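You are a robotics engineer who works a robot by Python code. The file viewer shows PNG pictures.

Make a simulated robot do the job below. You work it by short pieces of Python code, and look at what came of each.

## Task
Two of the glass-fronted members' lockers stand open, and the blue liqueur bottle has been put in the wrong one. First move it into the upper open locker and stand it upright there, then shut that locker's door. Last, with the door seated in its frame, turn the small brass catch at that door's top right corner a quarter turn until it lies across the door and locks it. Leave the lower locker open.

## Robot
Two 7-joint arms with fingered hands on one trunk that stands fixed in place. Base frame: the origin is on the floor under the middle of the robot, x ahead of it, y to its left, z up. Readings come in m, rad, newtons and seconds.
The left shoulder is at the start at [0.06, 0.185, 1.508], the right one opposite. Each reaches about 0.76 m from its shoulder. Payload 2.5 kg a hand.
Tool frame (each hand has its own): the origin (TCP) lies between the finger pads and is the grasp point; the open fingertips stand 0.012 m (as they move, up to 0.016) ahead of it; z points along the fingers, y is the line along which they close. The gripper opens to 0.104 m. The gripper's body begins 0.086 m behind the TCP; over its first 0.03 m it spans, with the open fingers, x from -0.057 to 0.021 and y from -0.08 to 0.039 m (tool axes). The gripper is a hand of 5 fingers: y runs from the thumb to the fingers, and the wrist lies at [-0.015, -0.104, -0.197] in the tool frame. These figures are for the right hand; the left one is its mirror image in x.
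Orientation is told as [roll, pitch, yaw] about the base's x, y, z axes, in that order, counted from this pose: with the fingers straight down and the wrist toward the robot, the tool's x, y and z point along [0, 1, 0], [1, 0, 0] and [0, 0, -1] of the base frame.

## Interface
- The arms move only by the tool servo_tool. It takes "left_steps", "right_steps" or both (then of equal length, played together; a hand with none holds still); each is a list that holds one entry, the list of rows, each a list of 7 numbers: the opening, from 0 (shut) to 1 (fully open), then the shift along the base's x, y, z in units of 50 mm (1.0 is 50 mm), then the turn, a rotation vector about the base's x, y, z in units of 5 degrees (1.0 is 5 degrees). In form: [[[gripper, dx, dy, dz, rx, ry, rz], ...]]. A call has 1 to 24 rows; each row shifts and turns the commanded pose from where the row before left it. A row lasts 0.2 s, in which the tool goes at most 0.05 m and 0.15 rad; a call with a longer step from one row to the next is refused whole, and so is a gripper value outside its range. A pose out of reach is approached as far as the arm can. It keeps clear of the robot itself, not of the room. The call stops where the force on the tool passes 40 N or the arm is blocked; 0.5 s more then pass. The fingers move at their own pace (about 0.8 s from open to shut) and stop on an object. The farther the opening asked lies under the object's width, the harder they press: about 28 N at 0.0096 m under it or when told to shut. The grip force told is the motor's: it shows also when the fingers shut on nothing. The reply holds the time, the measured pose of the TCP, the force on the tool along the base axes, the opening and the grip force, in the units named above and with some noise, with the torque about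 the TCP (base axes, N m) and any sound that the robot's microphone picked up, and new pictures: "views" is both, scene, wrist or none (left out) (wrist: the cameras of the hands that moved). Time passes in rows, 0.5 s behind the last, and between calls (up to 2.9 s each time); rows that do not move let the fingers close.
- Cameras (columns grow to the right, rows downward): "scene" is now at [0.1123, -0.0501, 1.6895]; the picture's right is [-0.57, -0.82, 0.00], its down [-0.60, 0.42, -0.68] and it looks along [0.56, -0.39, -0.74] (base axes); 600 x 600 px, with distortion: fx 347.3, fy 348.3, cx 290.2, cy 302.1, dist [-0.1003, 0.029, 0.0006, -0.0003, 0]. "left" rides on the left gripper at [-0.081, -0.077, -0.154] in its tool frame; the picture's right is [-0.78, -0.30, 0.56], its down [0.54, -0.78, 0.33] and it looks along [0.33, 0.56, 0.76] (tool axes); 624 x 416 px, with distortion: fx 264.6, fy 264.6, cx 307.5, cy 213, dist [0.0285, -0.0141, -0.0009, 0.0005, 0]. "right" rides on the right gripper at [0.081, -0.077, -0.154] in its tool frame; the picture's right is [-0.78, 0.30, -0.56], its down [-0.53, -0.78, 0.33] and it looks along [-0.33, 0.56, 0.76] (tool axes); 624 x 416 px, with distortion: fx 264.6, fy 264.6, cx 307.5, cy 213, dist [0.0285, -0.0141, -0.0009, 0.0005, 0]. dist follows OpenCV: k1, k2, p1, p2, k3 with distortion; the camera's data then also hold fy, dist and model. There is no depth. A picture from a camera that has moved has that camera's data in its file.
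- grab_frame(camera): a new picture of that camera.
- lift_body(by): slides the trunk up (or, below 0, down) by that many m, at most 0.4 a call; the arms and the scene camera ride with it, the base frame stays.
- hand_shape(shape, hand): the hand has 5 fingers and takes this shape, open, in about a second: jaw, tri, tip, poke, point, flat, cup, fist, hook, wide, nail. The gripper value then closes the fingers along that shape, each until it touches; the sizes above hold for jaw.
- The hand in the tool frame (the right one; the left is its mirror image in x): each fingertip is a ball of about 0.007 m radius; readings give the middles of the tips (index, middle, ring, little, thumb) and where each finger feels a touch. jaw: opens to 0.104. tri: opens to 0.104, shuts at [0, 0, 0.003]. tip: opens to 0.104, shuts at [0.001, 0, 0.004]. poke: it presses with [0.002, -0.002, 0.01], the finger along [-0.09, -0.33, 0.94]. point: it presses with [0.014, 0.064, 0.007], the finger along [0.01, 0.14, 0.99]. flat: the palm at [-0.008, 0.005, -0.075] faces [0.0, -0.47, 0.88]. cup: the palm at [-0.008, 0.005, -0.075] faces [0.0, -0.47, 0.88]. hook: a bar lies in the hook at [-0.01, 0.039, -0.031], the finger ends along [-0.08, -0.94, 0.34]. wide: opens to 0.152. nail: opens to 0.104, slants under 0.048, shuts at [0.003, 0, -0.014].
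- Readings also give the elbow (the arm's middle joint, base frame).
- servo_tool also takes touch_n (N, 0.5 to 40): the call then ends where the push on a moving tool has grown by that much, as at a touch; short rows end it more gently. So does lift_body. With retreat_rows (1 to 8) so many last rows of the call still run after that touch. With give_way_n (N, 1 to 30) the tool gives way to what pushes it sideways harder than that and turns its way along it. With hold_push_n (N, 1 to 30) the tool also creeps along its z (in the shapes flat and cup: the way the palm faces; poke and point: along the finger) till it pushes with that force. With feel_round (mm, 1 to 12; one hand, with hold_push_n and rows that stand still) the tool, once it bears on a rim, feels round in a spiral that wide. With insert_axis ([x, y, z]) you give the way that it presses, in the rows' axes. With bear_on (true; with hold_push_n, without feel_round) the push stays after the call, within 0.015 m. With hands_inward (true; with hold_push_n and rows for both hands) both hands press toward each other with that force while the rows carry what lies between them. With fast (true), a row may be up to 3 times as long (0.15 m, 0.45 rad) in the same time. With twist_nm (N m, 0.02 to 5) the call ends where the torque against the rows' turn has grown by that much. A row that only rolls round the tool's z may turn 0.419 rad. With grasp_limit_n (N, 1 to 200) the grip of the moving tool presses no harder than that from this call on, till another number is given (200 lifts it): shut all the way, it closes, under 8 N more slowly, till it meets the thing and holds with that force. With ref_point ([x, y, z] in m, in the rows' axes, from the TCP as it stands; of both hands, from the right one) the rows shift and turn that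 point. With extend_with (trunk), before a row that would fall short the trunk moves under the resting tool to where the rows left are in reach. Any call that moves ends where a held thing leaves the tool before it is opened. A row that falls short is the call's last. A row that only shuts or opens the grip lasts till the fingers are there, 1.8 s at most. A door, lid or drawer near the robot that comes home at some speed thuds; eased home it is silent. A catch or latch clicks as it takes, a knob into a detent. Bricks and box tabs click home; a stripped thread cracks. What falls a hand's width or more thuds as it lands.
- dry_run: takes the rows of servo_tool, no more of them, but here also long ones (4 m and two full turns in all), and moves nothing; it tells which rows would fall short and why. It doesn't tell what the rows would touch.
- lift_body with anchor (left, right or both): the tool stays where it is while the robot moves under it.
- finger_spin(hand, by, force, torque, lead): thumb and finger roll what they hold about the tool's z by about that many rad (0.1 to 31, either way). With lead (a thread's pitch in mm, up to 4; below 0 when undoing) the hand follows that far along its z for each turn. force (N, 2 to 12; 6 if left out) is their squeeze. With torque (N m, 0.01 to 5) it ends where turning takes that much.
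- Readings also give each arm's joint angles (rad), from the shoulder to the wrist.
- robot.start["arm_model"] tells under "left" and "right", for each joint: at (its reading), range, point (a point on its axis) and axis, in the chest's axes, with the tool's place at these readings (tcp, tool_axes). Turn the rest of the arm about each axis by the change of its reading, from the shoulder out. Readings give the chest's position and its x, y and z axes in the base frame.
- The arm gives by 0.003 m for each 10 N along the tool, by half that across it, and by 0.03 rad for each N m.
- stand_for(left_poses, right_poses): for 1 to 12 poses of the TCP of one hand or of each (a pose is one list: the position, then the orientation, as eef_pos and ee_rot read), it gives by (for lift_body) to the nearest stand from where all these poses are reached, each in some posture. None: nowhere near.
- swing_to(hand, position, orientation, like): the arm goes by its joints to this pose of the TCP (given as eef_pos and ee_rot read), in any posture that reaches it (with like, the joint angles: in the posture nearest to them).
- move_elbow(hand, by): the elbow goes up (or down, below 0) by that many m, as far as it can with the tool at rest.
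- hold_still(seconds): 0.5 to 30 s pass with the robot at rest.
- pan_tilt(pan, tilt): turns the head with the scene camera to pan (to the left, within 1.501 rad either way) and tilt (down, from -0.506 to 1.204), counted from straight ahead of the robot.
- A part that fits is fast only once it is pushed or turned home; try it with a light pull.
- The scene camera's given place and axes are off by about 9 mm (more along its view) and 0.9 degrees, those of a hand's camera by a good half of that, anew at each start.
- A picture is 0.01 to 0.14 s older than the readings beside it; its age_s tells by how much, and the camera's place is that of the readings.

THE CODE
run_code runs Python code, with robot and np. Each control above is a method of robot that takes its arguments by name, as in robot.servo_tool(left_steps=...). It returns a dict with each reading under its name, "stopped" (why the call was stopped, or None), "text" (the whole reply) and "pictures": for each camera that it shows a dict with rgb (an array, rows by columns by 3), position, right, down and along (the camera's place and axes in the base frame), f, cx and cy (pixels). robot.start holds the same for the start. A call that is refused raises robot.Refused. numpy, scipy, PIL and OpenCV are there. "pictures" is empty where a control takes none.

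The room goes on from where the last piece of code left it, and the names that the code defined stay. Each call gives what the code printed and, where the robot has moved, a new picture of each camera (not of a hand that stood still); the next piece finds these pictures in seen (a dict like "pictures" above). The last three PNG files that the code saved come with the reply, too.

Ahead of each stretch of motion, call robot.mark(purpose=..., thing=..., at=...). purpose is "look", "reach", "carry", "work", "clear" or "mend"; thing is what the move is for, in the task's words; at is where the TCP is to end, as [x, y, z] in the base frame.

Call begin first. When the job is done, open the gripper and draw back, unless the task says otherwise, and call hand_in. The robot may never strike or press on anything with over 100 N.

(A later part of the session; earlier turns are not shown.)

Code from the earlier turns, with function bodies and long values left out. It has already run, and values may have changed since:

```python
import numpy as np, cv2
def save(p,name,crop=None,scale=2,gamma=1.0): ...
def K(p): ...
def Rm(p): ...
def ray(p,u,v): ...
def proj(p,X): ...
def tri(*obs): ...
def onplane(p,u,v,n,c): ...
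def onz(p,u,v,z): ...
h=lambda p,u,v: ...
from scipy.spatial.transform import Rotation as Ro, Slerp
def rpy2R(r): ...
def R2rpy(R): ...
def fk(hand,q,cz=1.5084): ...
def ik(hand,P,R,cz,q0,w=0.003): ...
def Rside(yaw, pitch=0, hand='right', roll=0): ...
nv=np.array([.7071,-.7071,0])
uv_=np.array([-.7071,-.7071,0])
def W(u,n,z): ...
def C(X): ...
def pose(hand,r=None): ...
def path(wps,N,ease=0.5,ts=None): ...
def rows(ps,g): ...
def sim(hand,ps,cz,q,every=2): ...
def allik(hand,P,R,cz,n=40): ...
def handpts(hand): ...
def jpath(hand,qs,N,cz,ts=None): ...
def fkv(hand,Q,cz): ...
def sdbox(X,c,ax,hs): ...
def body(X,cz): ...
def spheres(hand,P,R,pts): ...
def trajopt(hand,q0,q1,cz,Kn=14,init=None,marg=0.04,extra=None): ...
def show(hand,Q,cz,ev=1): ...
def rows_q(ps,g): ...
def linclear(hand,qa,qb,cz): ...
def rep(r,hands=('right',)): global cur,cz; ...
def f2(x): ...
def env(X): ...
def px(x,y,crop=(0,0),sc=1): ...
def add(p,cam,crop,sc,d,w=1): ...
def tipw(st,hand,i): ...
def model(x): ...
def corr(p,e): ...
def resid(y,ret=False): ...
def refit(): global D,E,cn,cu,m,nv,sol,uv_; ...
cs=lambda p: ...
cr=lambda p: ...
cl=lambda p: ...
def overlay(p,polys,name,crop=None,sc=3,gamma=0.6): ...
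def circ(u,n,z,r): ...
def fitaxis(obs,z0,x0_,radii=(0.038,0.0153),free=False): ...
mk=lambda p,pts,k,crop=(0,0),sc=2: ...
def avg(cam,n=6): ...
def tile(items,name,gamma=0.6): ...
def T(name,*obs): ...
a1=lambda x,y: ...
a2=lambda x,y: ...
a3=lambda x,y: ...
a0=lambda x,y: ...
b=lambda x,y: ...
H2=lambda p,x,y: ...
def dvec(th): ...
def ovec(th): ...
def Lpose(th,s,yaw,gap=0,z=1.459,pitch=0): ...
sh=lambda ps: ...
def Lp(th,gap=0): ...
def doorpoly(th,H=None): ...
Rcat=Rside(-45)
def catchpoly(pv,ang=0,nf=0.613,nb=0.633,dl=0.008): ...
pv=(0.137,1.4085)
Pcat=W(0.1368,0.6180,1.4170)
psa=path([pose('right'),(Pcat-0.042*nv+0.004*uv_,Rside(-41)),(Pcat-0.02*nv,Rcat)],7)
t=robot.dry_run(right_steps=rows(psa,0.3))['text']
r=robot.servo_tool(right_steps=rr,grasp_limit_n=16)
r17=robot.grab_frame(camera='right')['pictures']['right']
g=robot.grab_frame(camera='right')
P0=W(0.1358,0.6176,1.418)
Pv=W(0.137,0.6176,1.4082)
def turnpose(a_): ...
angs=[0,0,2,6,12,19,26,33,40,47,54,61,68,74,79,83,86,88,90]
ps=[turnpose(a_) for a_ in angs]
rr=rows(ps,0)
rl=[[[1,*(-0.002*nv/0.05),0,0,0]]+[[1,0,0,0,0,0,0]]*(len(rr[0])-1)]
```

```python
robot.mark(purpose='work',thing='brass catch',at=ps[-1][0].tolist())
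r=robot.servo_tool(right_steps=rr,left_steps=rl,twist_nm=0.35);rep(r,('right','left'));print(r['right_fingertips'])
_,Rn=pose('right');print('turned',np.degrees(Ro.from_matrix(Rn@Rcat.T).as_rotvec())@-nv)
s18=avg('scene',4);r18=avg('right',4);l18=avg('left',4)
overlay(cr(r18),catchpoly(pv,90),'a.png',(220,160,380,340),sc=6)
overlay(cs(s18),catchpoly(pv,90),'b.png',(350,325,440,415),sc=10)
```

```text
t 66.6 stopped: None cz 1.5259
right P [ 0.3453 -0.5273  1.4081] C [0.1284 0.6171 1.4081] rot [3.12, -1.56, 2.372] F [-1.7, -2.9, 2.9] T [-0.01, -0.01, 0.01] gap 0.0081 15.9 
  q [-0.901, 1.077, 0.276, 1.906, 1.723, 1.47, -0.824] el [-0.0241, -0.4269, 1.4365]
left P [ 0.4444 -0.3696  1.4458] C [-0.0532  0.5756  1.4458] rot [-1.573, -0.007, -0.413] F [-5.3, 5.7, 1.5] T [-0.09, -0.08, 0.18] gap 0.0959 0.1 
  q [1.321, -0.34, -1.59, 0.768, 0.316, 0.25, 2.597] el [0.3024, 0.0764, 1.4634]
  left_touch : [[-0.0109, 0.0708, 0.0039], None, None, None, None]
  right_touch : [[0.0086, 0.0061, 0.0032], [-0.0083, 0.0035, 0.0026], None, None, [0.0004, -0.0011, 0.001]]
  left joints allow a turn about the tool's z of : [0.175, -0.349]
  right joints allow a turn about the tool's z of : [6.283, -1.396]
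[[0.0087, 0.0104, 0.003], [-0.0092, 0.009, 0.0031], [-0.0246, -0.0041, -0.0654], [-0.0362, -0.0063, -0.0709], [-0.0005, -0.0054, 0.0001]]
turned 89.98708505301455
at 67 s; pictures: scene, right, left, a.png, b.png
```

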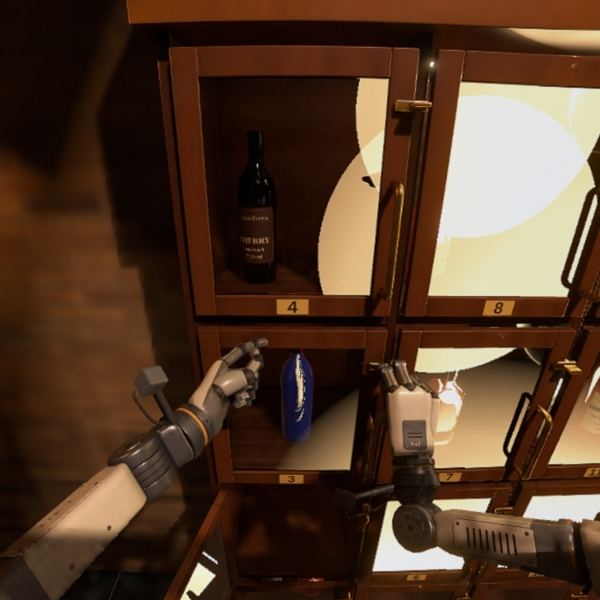

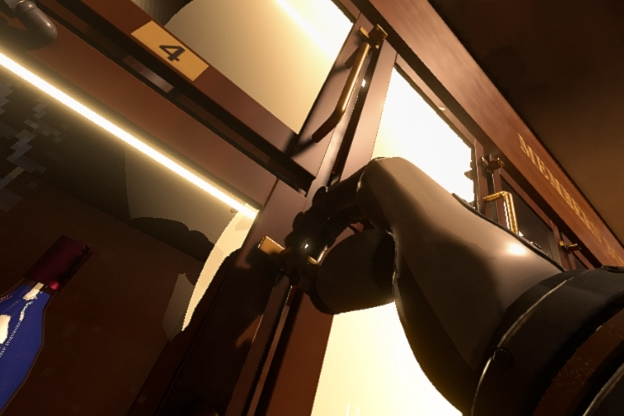

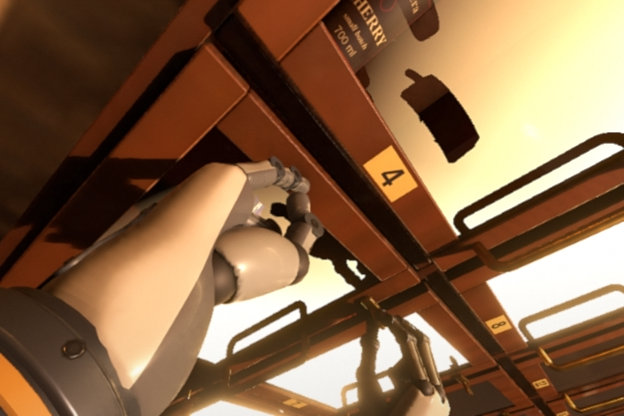

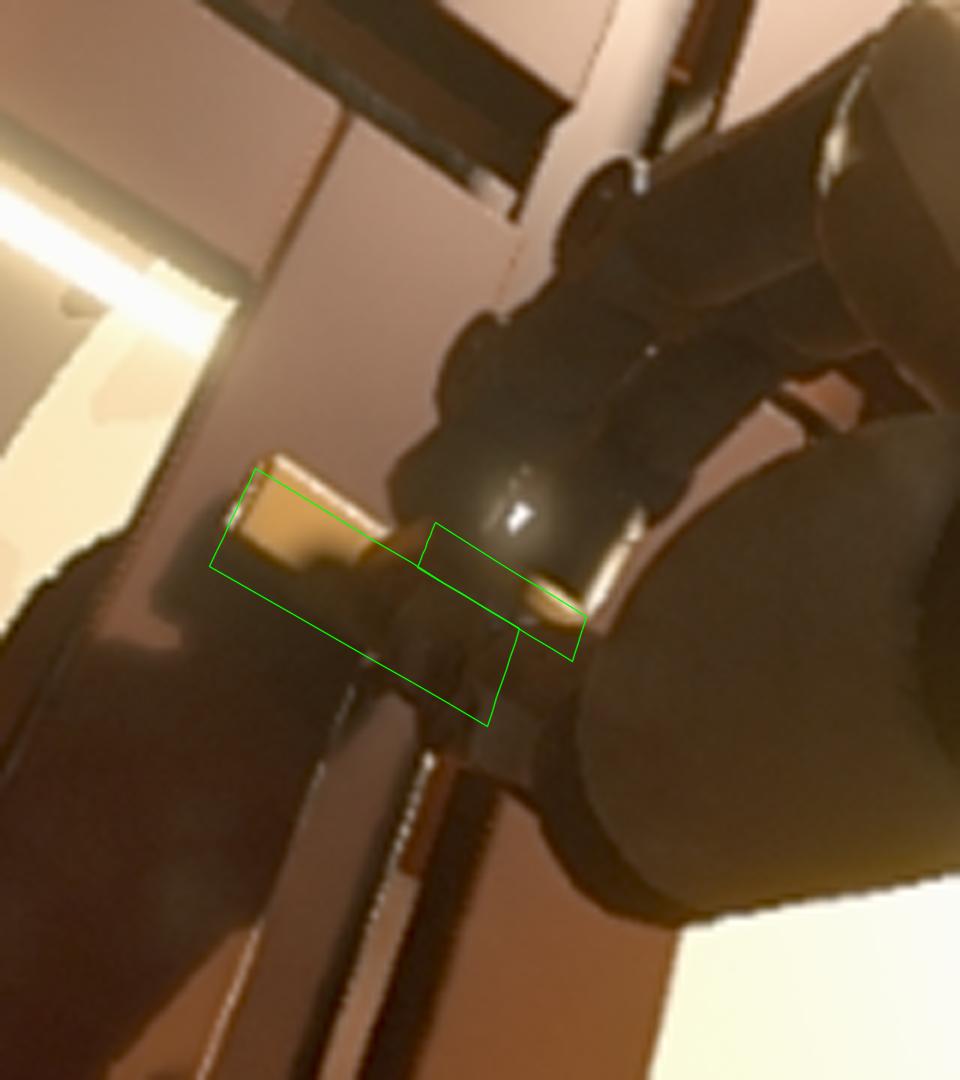

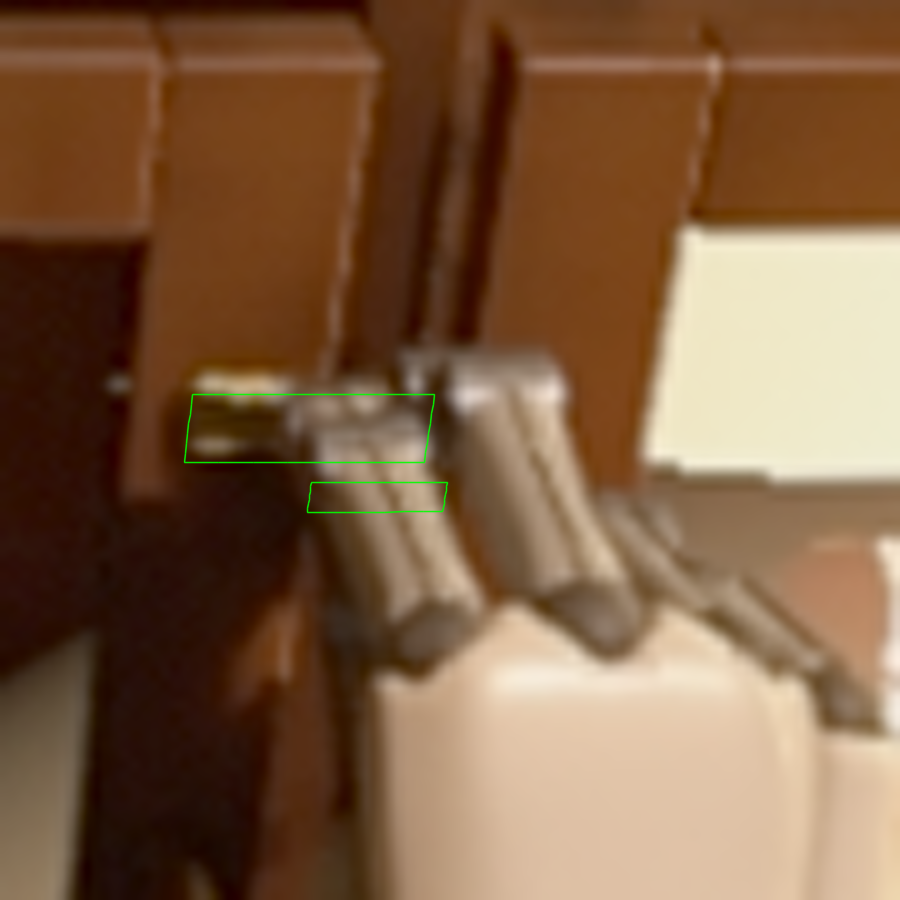

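```python
for xy in((277,458),(385,532),(232,522)): print('r18',C(onplane(cr(r18),*px(*xy,(220,160),6),nv,0.633)))
for xy in((258,468),(375,547),(217,545)): print('r17',C(onplane(cr(r17),*px(*xy,(220,160),6),nv,0.633)))
for xy in((195,383),(285,385),(197,446),(260,448)): print('s18',C(onplane(cs(s18),*px(*xy,(350,325),10),nv,0.633)))
tile([(r18,(250,225,300,270),14),(r17,(250,225,300,270),14)],'a.png',gamma=0.5)
```

```text
r18 [0.103  0.633  1.4182]
r18 [0.1201 0.633  1.4173]
r18 [0.1013 0.633  1.4078]
r17 [0.1423 0.633  1.4445]
r17 [0.1414 0.633  1.4263]
r17 [0.1309 0.633  1.445 ]
s18 [0.1013 0.633  1.4178]
s18 [0.1169 0.633  1.4174]
s18 [0.103  0.633  1.4049]
s18 [0.114  0.633  1.4045]
at 67 s; pictures: a.png
```

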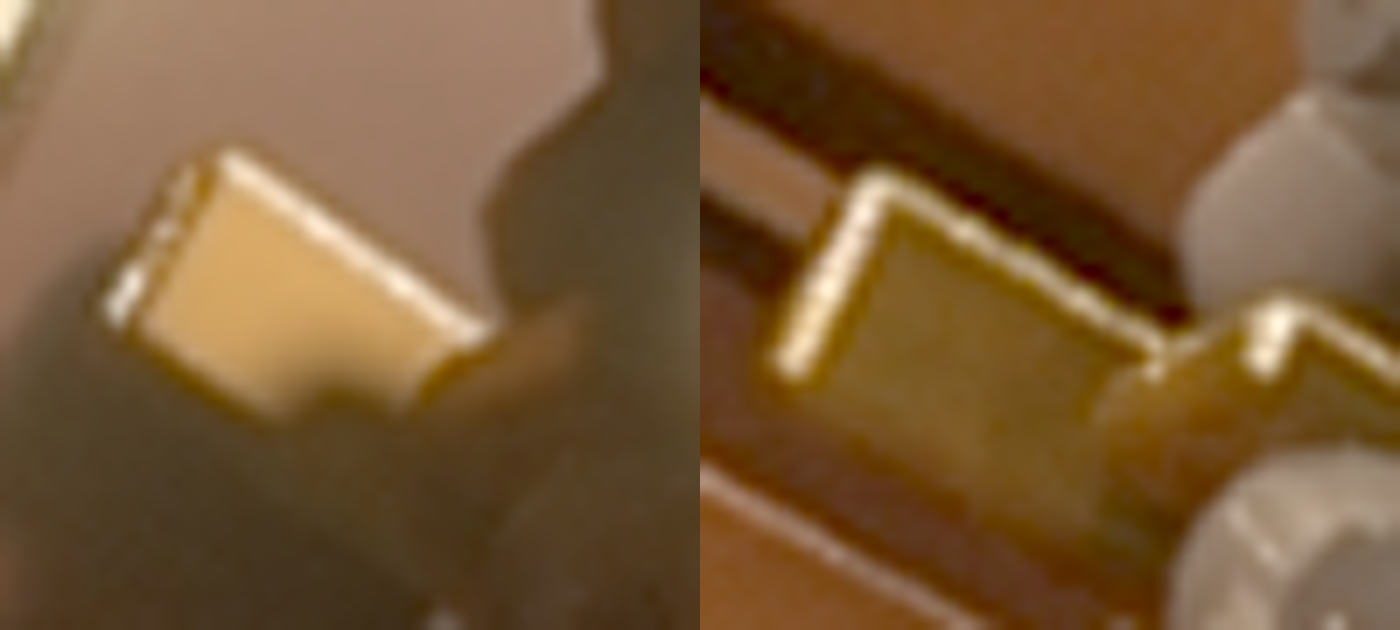

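```python
ps=[turnpose(a_) for a_ in(90,92,94,95.5,96.5)]
robot.mark(purpose='work',thing='brass catch',at=ps[-1][0].tolist())
r=robot.servo_tool(right_steps=rows(ps,0),twist_nm=0.15);rep(r,('right','left'));print(r['right_fingertips'])
_,Rn=pose('right');print('turned',np.degrees(Ro.from_matrix(Rn@Rcat.T).as_rotvec())@-nv)
s19=avg('scene',4);r19=avg('right',4)
overlay(cr(r19),catchpoly(pv,90),'a.png',(240,215,330,290),sc=11,gamma=0.5)
overlay(cs(s19),catchpoly(pv,90),'b.png',(350,340,420,390),sc=12)
```

```text
t 67.8 stopped: None cz 1.5248
right P [ 0.3451 -0.527   1.4081] C [0.1283 0.6167 1.4081] rot [-1.652, -1.461, 0.864] F [-2.4, -2.7, 3.2] T [0.04, -0.06, -0.04] gap 0.0081 15.6 
  q [-0.918, 0.993, 0.358, 1.904, 1.623, 1.328, -0.878] el [-0.0409, -0.4151, 1.4248]
left P [ 0.4448 -0.3693  1.4444] C [-0.0537  0.5756  1.4444] rot [-1.572, -0.007, -0.41] F [-4.2, 6.4, 0.2] T [-0.08, -0.11, 0.25] gap 0.0 0.0 
  q [1.321, -0.339, -1.585, 0.771, 0.316, 0.244, 2.595] el [0.2978, 0.0762, 1.4613]
  left_touch : [[-0.01, 0.0687, 0.0049], None, None, None, None]
  right_touch : [[0.0088, 0.0059, 0.0028], [-0.0082, 0.0039, 0.0032], None, None, [-0.0007, -0.0007, 0.0008]]
  right joints allow a turn about the tool's z of : [6.283, -1.222]
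[[0.0087, 0.0104, 0.003], [-0.0092, 0.009, 0.0031], [-0.0246, -0.0041, -0.0654], [-0.0362, -0.0063, -0.0709], [-0.0005, -0.0054, 0.0001]]
turned 96.26994989781795
at 68 s; pictures: scene, right, left, a.png, b.png
```

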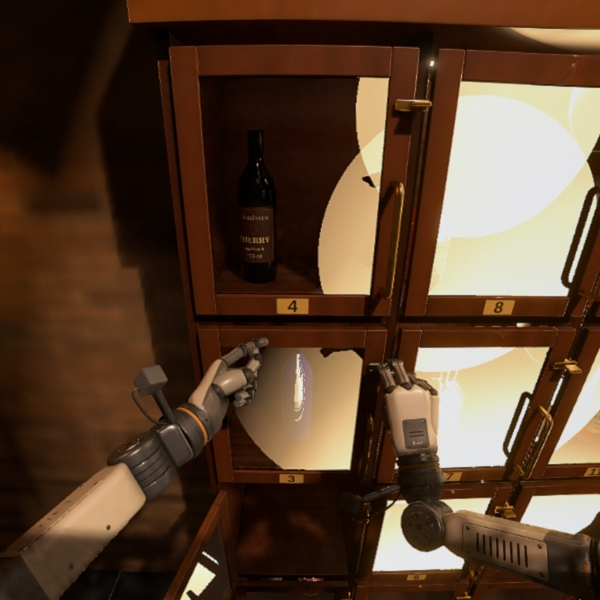

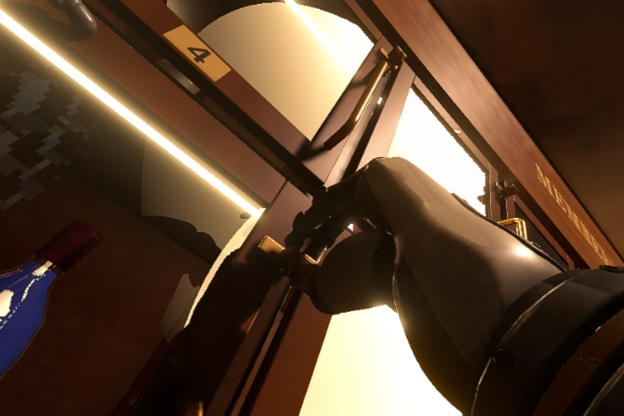

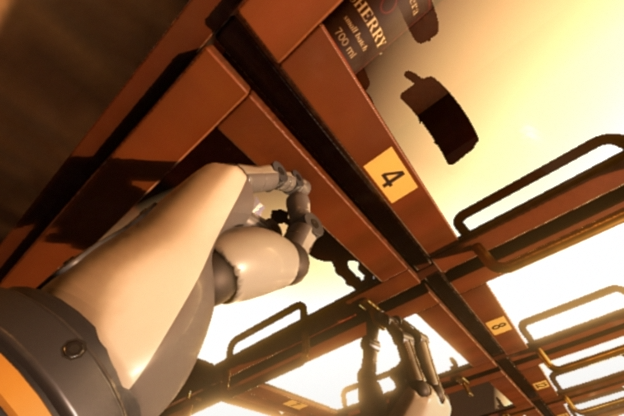

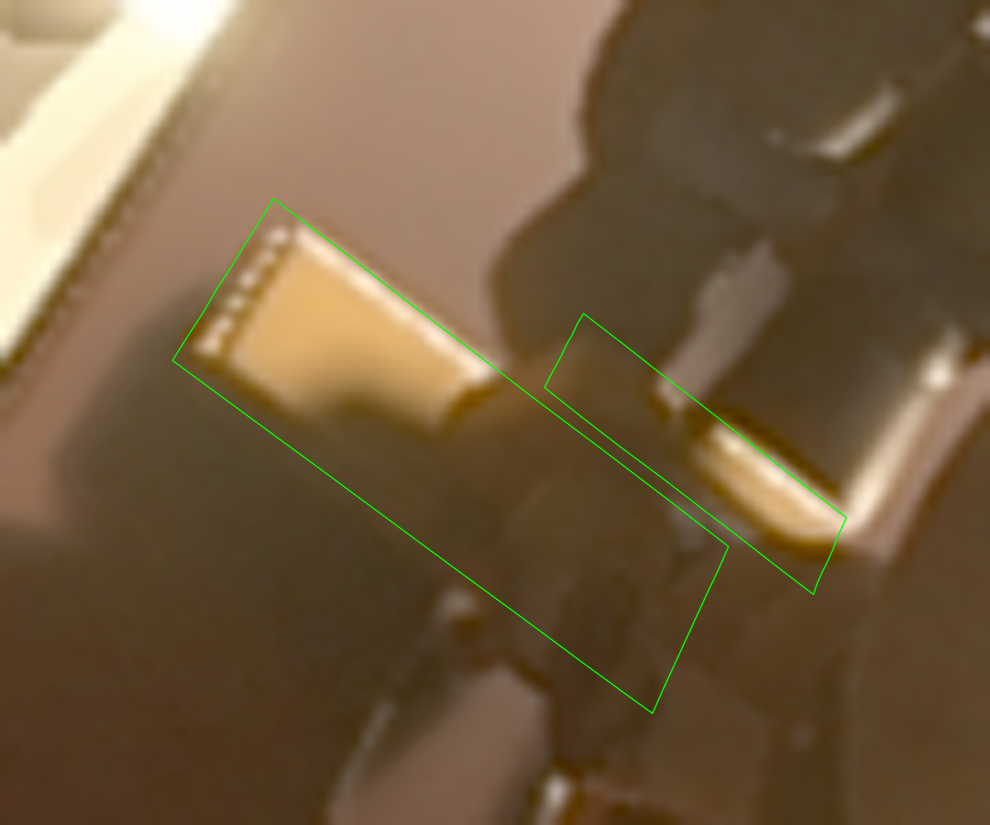

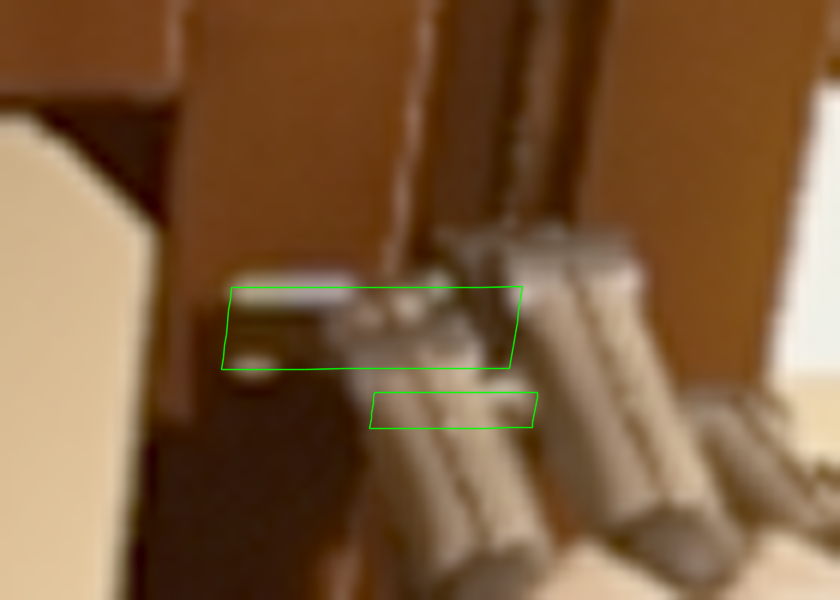

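```python
PR,RR=pose('right');PL,RL=pose('left')
PRe=W(0.135,0.49,1.375);PLe=W(-0.17,0.42,1.43)
pr=[(PR,RR)]*3+path([(PR,RR),(PR-0.045*nv,RR),(PRe,RR)],8)
pl=[(PL,RL)]*3+path([(PL,RL),(PL-0.04*nv-0.015*uv_,RL),(PLe,RL)],8)
rr=rows(pr,[0.25,0.3,0.3,0.3,0.3,0.35,0.5,0.7,0.9,1,1]);rl=rows(pl,1)
t=robot.dry_run(right_steps=rr,left_steps=rl)['text'];print(t)
if t.startswith('every'):
    robot.mark(purpose='clear',thing='brass catch',at=PRe.tolist())
    r=robot.servo_tool(right_steps=rr,left_steps=rl);rep(r,('right','left'))
    robot.mark(purpose='clear',thing="upper locker's door",at=PLe.tolist())
    r=robot.hand_shape(shape='jaw',hand='left');rep(r,('right','left'))
    s20=avg('scene');r20=avg('right',4)
    overlay(cs(s20),catchpoly(pv,90)+doorpoly(0),'a.png',(350,310,430,390),sc=11)
    save(s20,'b.png',crop=(120,290,480,600),scale=3,gamma=0.55)
    overlay(cr(r20),catchpoly(pv,90),'c.png',sc=2,gamma=0.55)
```

```text
every row is in reach
left fingertips at the last pose, as now bent (base frame): [[0.475, -0.204, 1.444], [0.435, -0.123, 1.419], [0.434, -0.117, 1.405], [0.436, -0.113, 1.392], [0.457, -0.166, 1.447]]
right fingertips at the last pose, as now bent (base frame): [[0.261, -0.438, 1.383], [0.248, -0.45, 1.384], [0.188, -0.413, 1.372], [0.175, -0.418, 1.372], [0.252, -0.443, 1.368]]
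t 71.9 stopped: None cz 1.5251
right P [ 0.252  -0.4406  1.373 ] C [0.1331 0.4898 1.373 ] rot [-1.599, -1.462, 0.815] F [0.1, -0.1, 0.7] T [-0.01, -0.05, 0.04] gap 0.1028 0.1 
  q [-1.059, 0.503, 0.3, 2.136, 1.161, 1.281, -0.834] el [-0.1328, -0.3204, 1.3936]
left P [ 0.4169 -0.1794  1.4289] C [-0.1681  0.4216  1.4289] rot [-1.571, -0.001, -0.414] F [0.3, 0.3, 0.5] T [0.02, -0.02, 0.0] gap 0.096 0.1 
  q [1.229, 0.436, -1.532, 1.665, 0.312, 0.131, 2.505] el [0.2989, 0.2829, 1.4381]
  left joints allow a turn about the tool's z of : [1.571, -0.698]
  right joints allow a turn about the tool's z of : [1.745, -1.396]
t 72.8 stopped: None cz 1.5251
right P [ 0.2519 -0.4406  1.3729] C [0.1332 0.4897 1.3729] rot [-1.6, -1.463, 0.813] F [0.2, 0.0, 0.0] T [0.02, 0.06, -0.02] gap 0.1028 0.2 
  q [-1.059, 0.503, 0.3, 2.136, 1.161, 1.281, -0.834] el [-0.1328, -0.3204, 1.3936]
left P [ 0.4169 -0.1795  1.4289] C [-0.1681  0.4216  1.4289] rot [-1.573, -0.002, -0.416] F [-0.9, -0.1, 0.0] T [-0.01, 0.03, 0.0] gap 0.0987 0.0 
  q [1.227, 0.436, -1.532, 1.665, 0.312, 0.133, 2.505] el [0.2989, 0.2829, 1.4381]
at 73 s; pictures: scene, right, left, a.png, b.png, c.png
```

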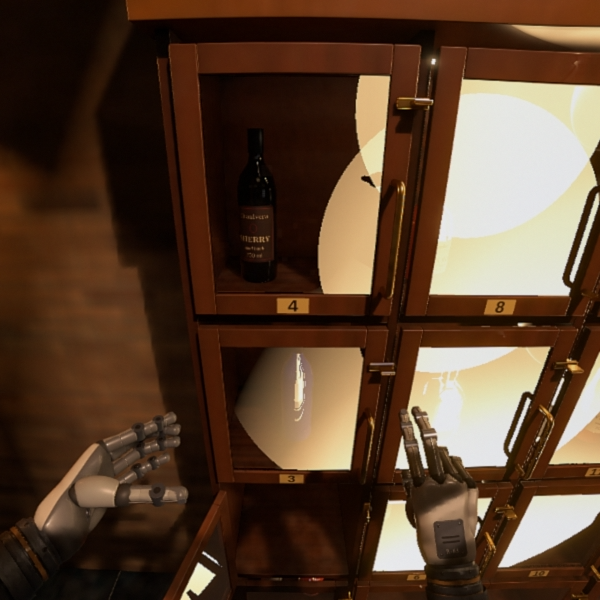

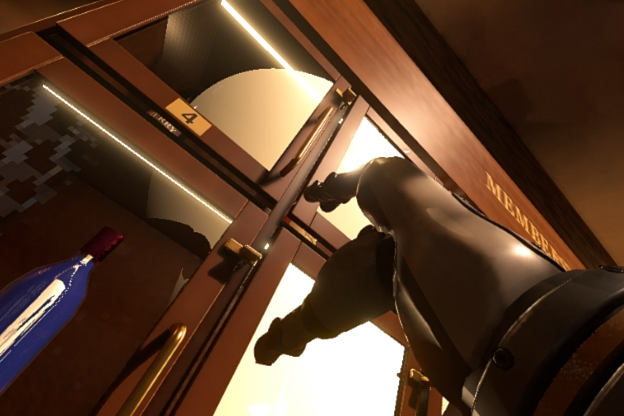

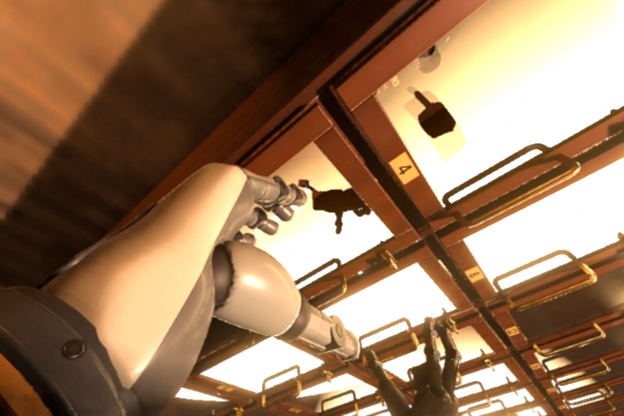

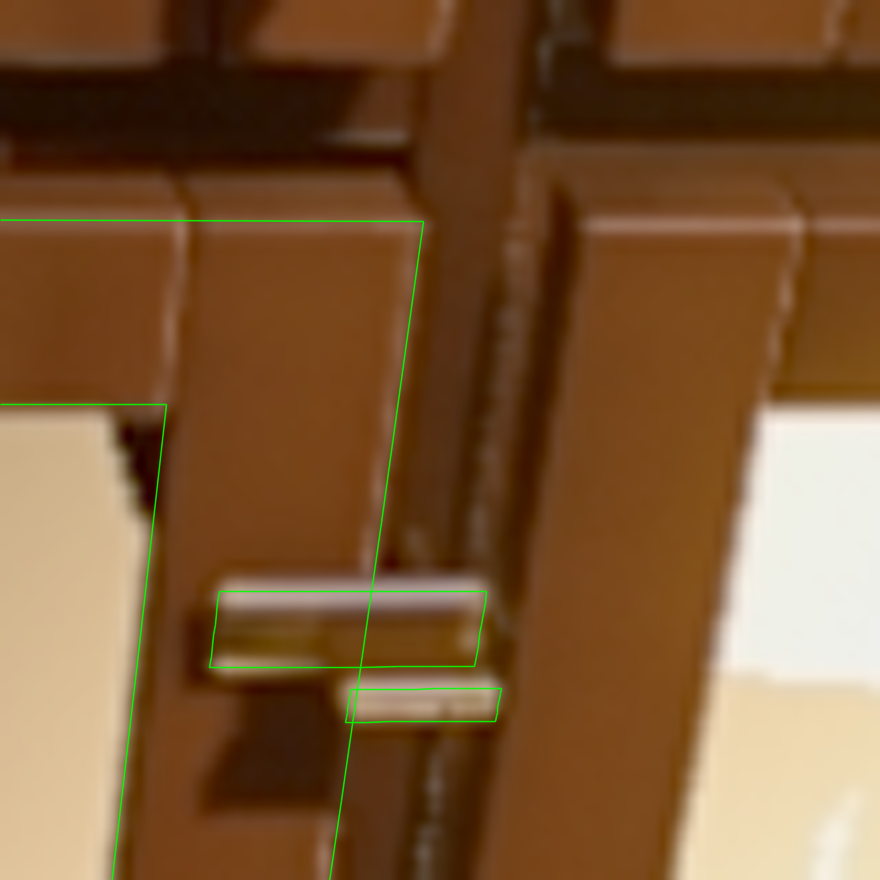

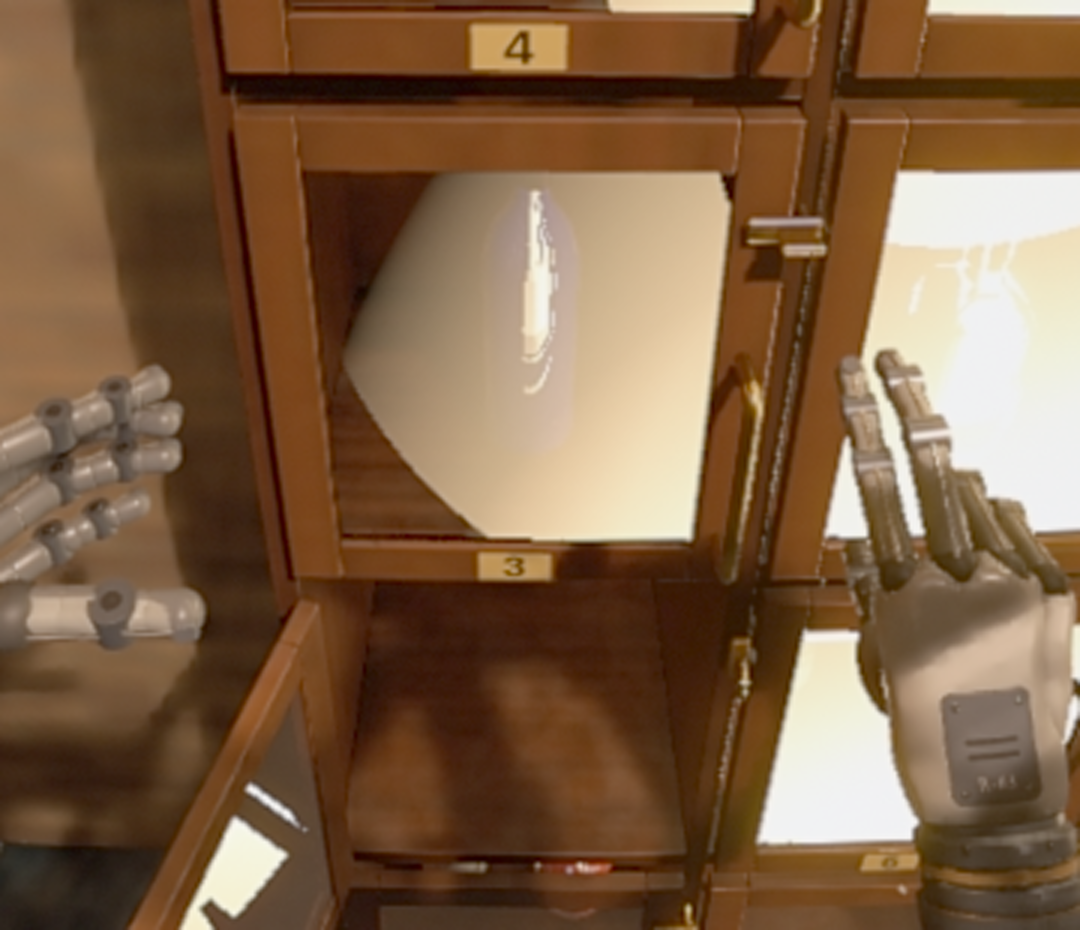

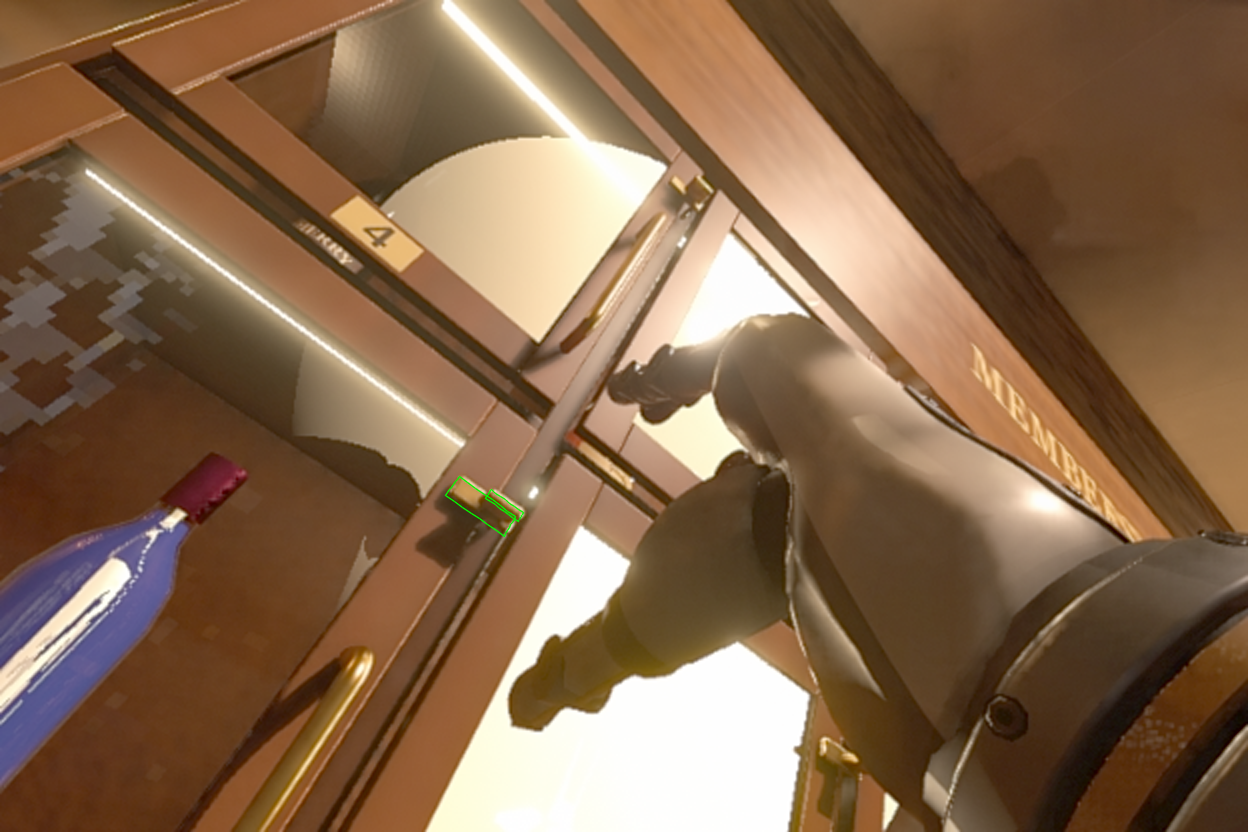

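Request:
hand_in()

```text
Handed in.
```

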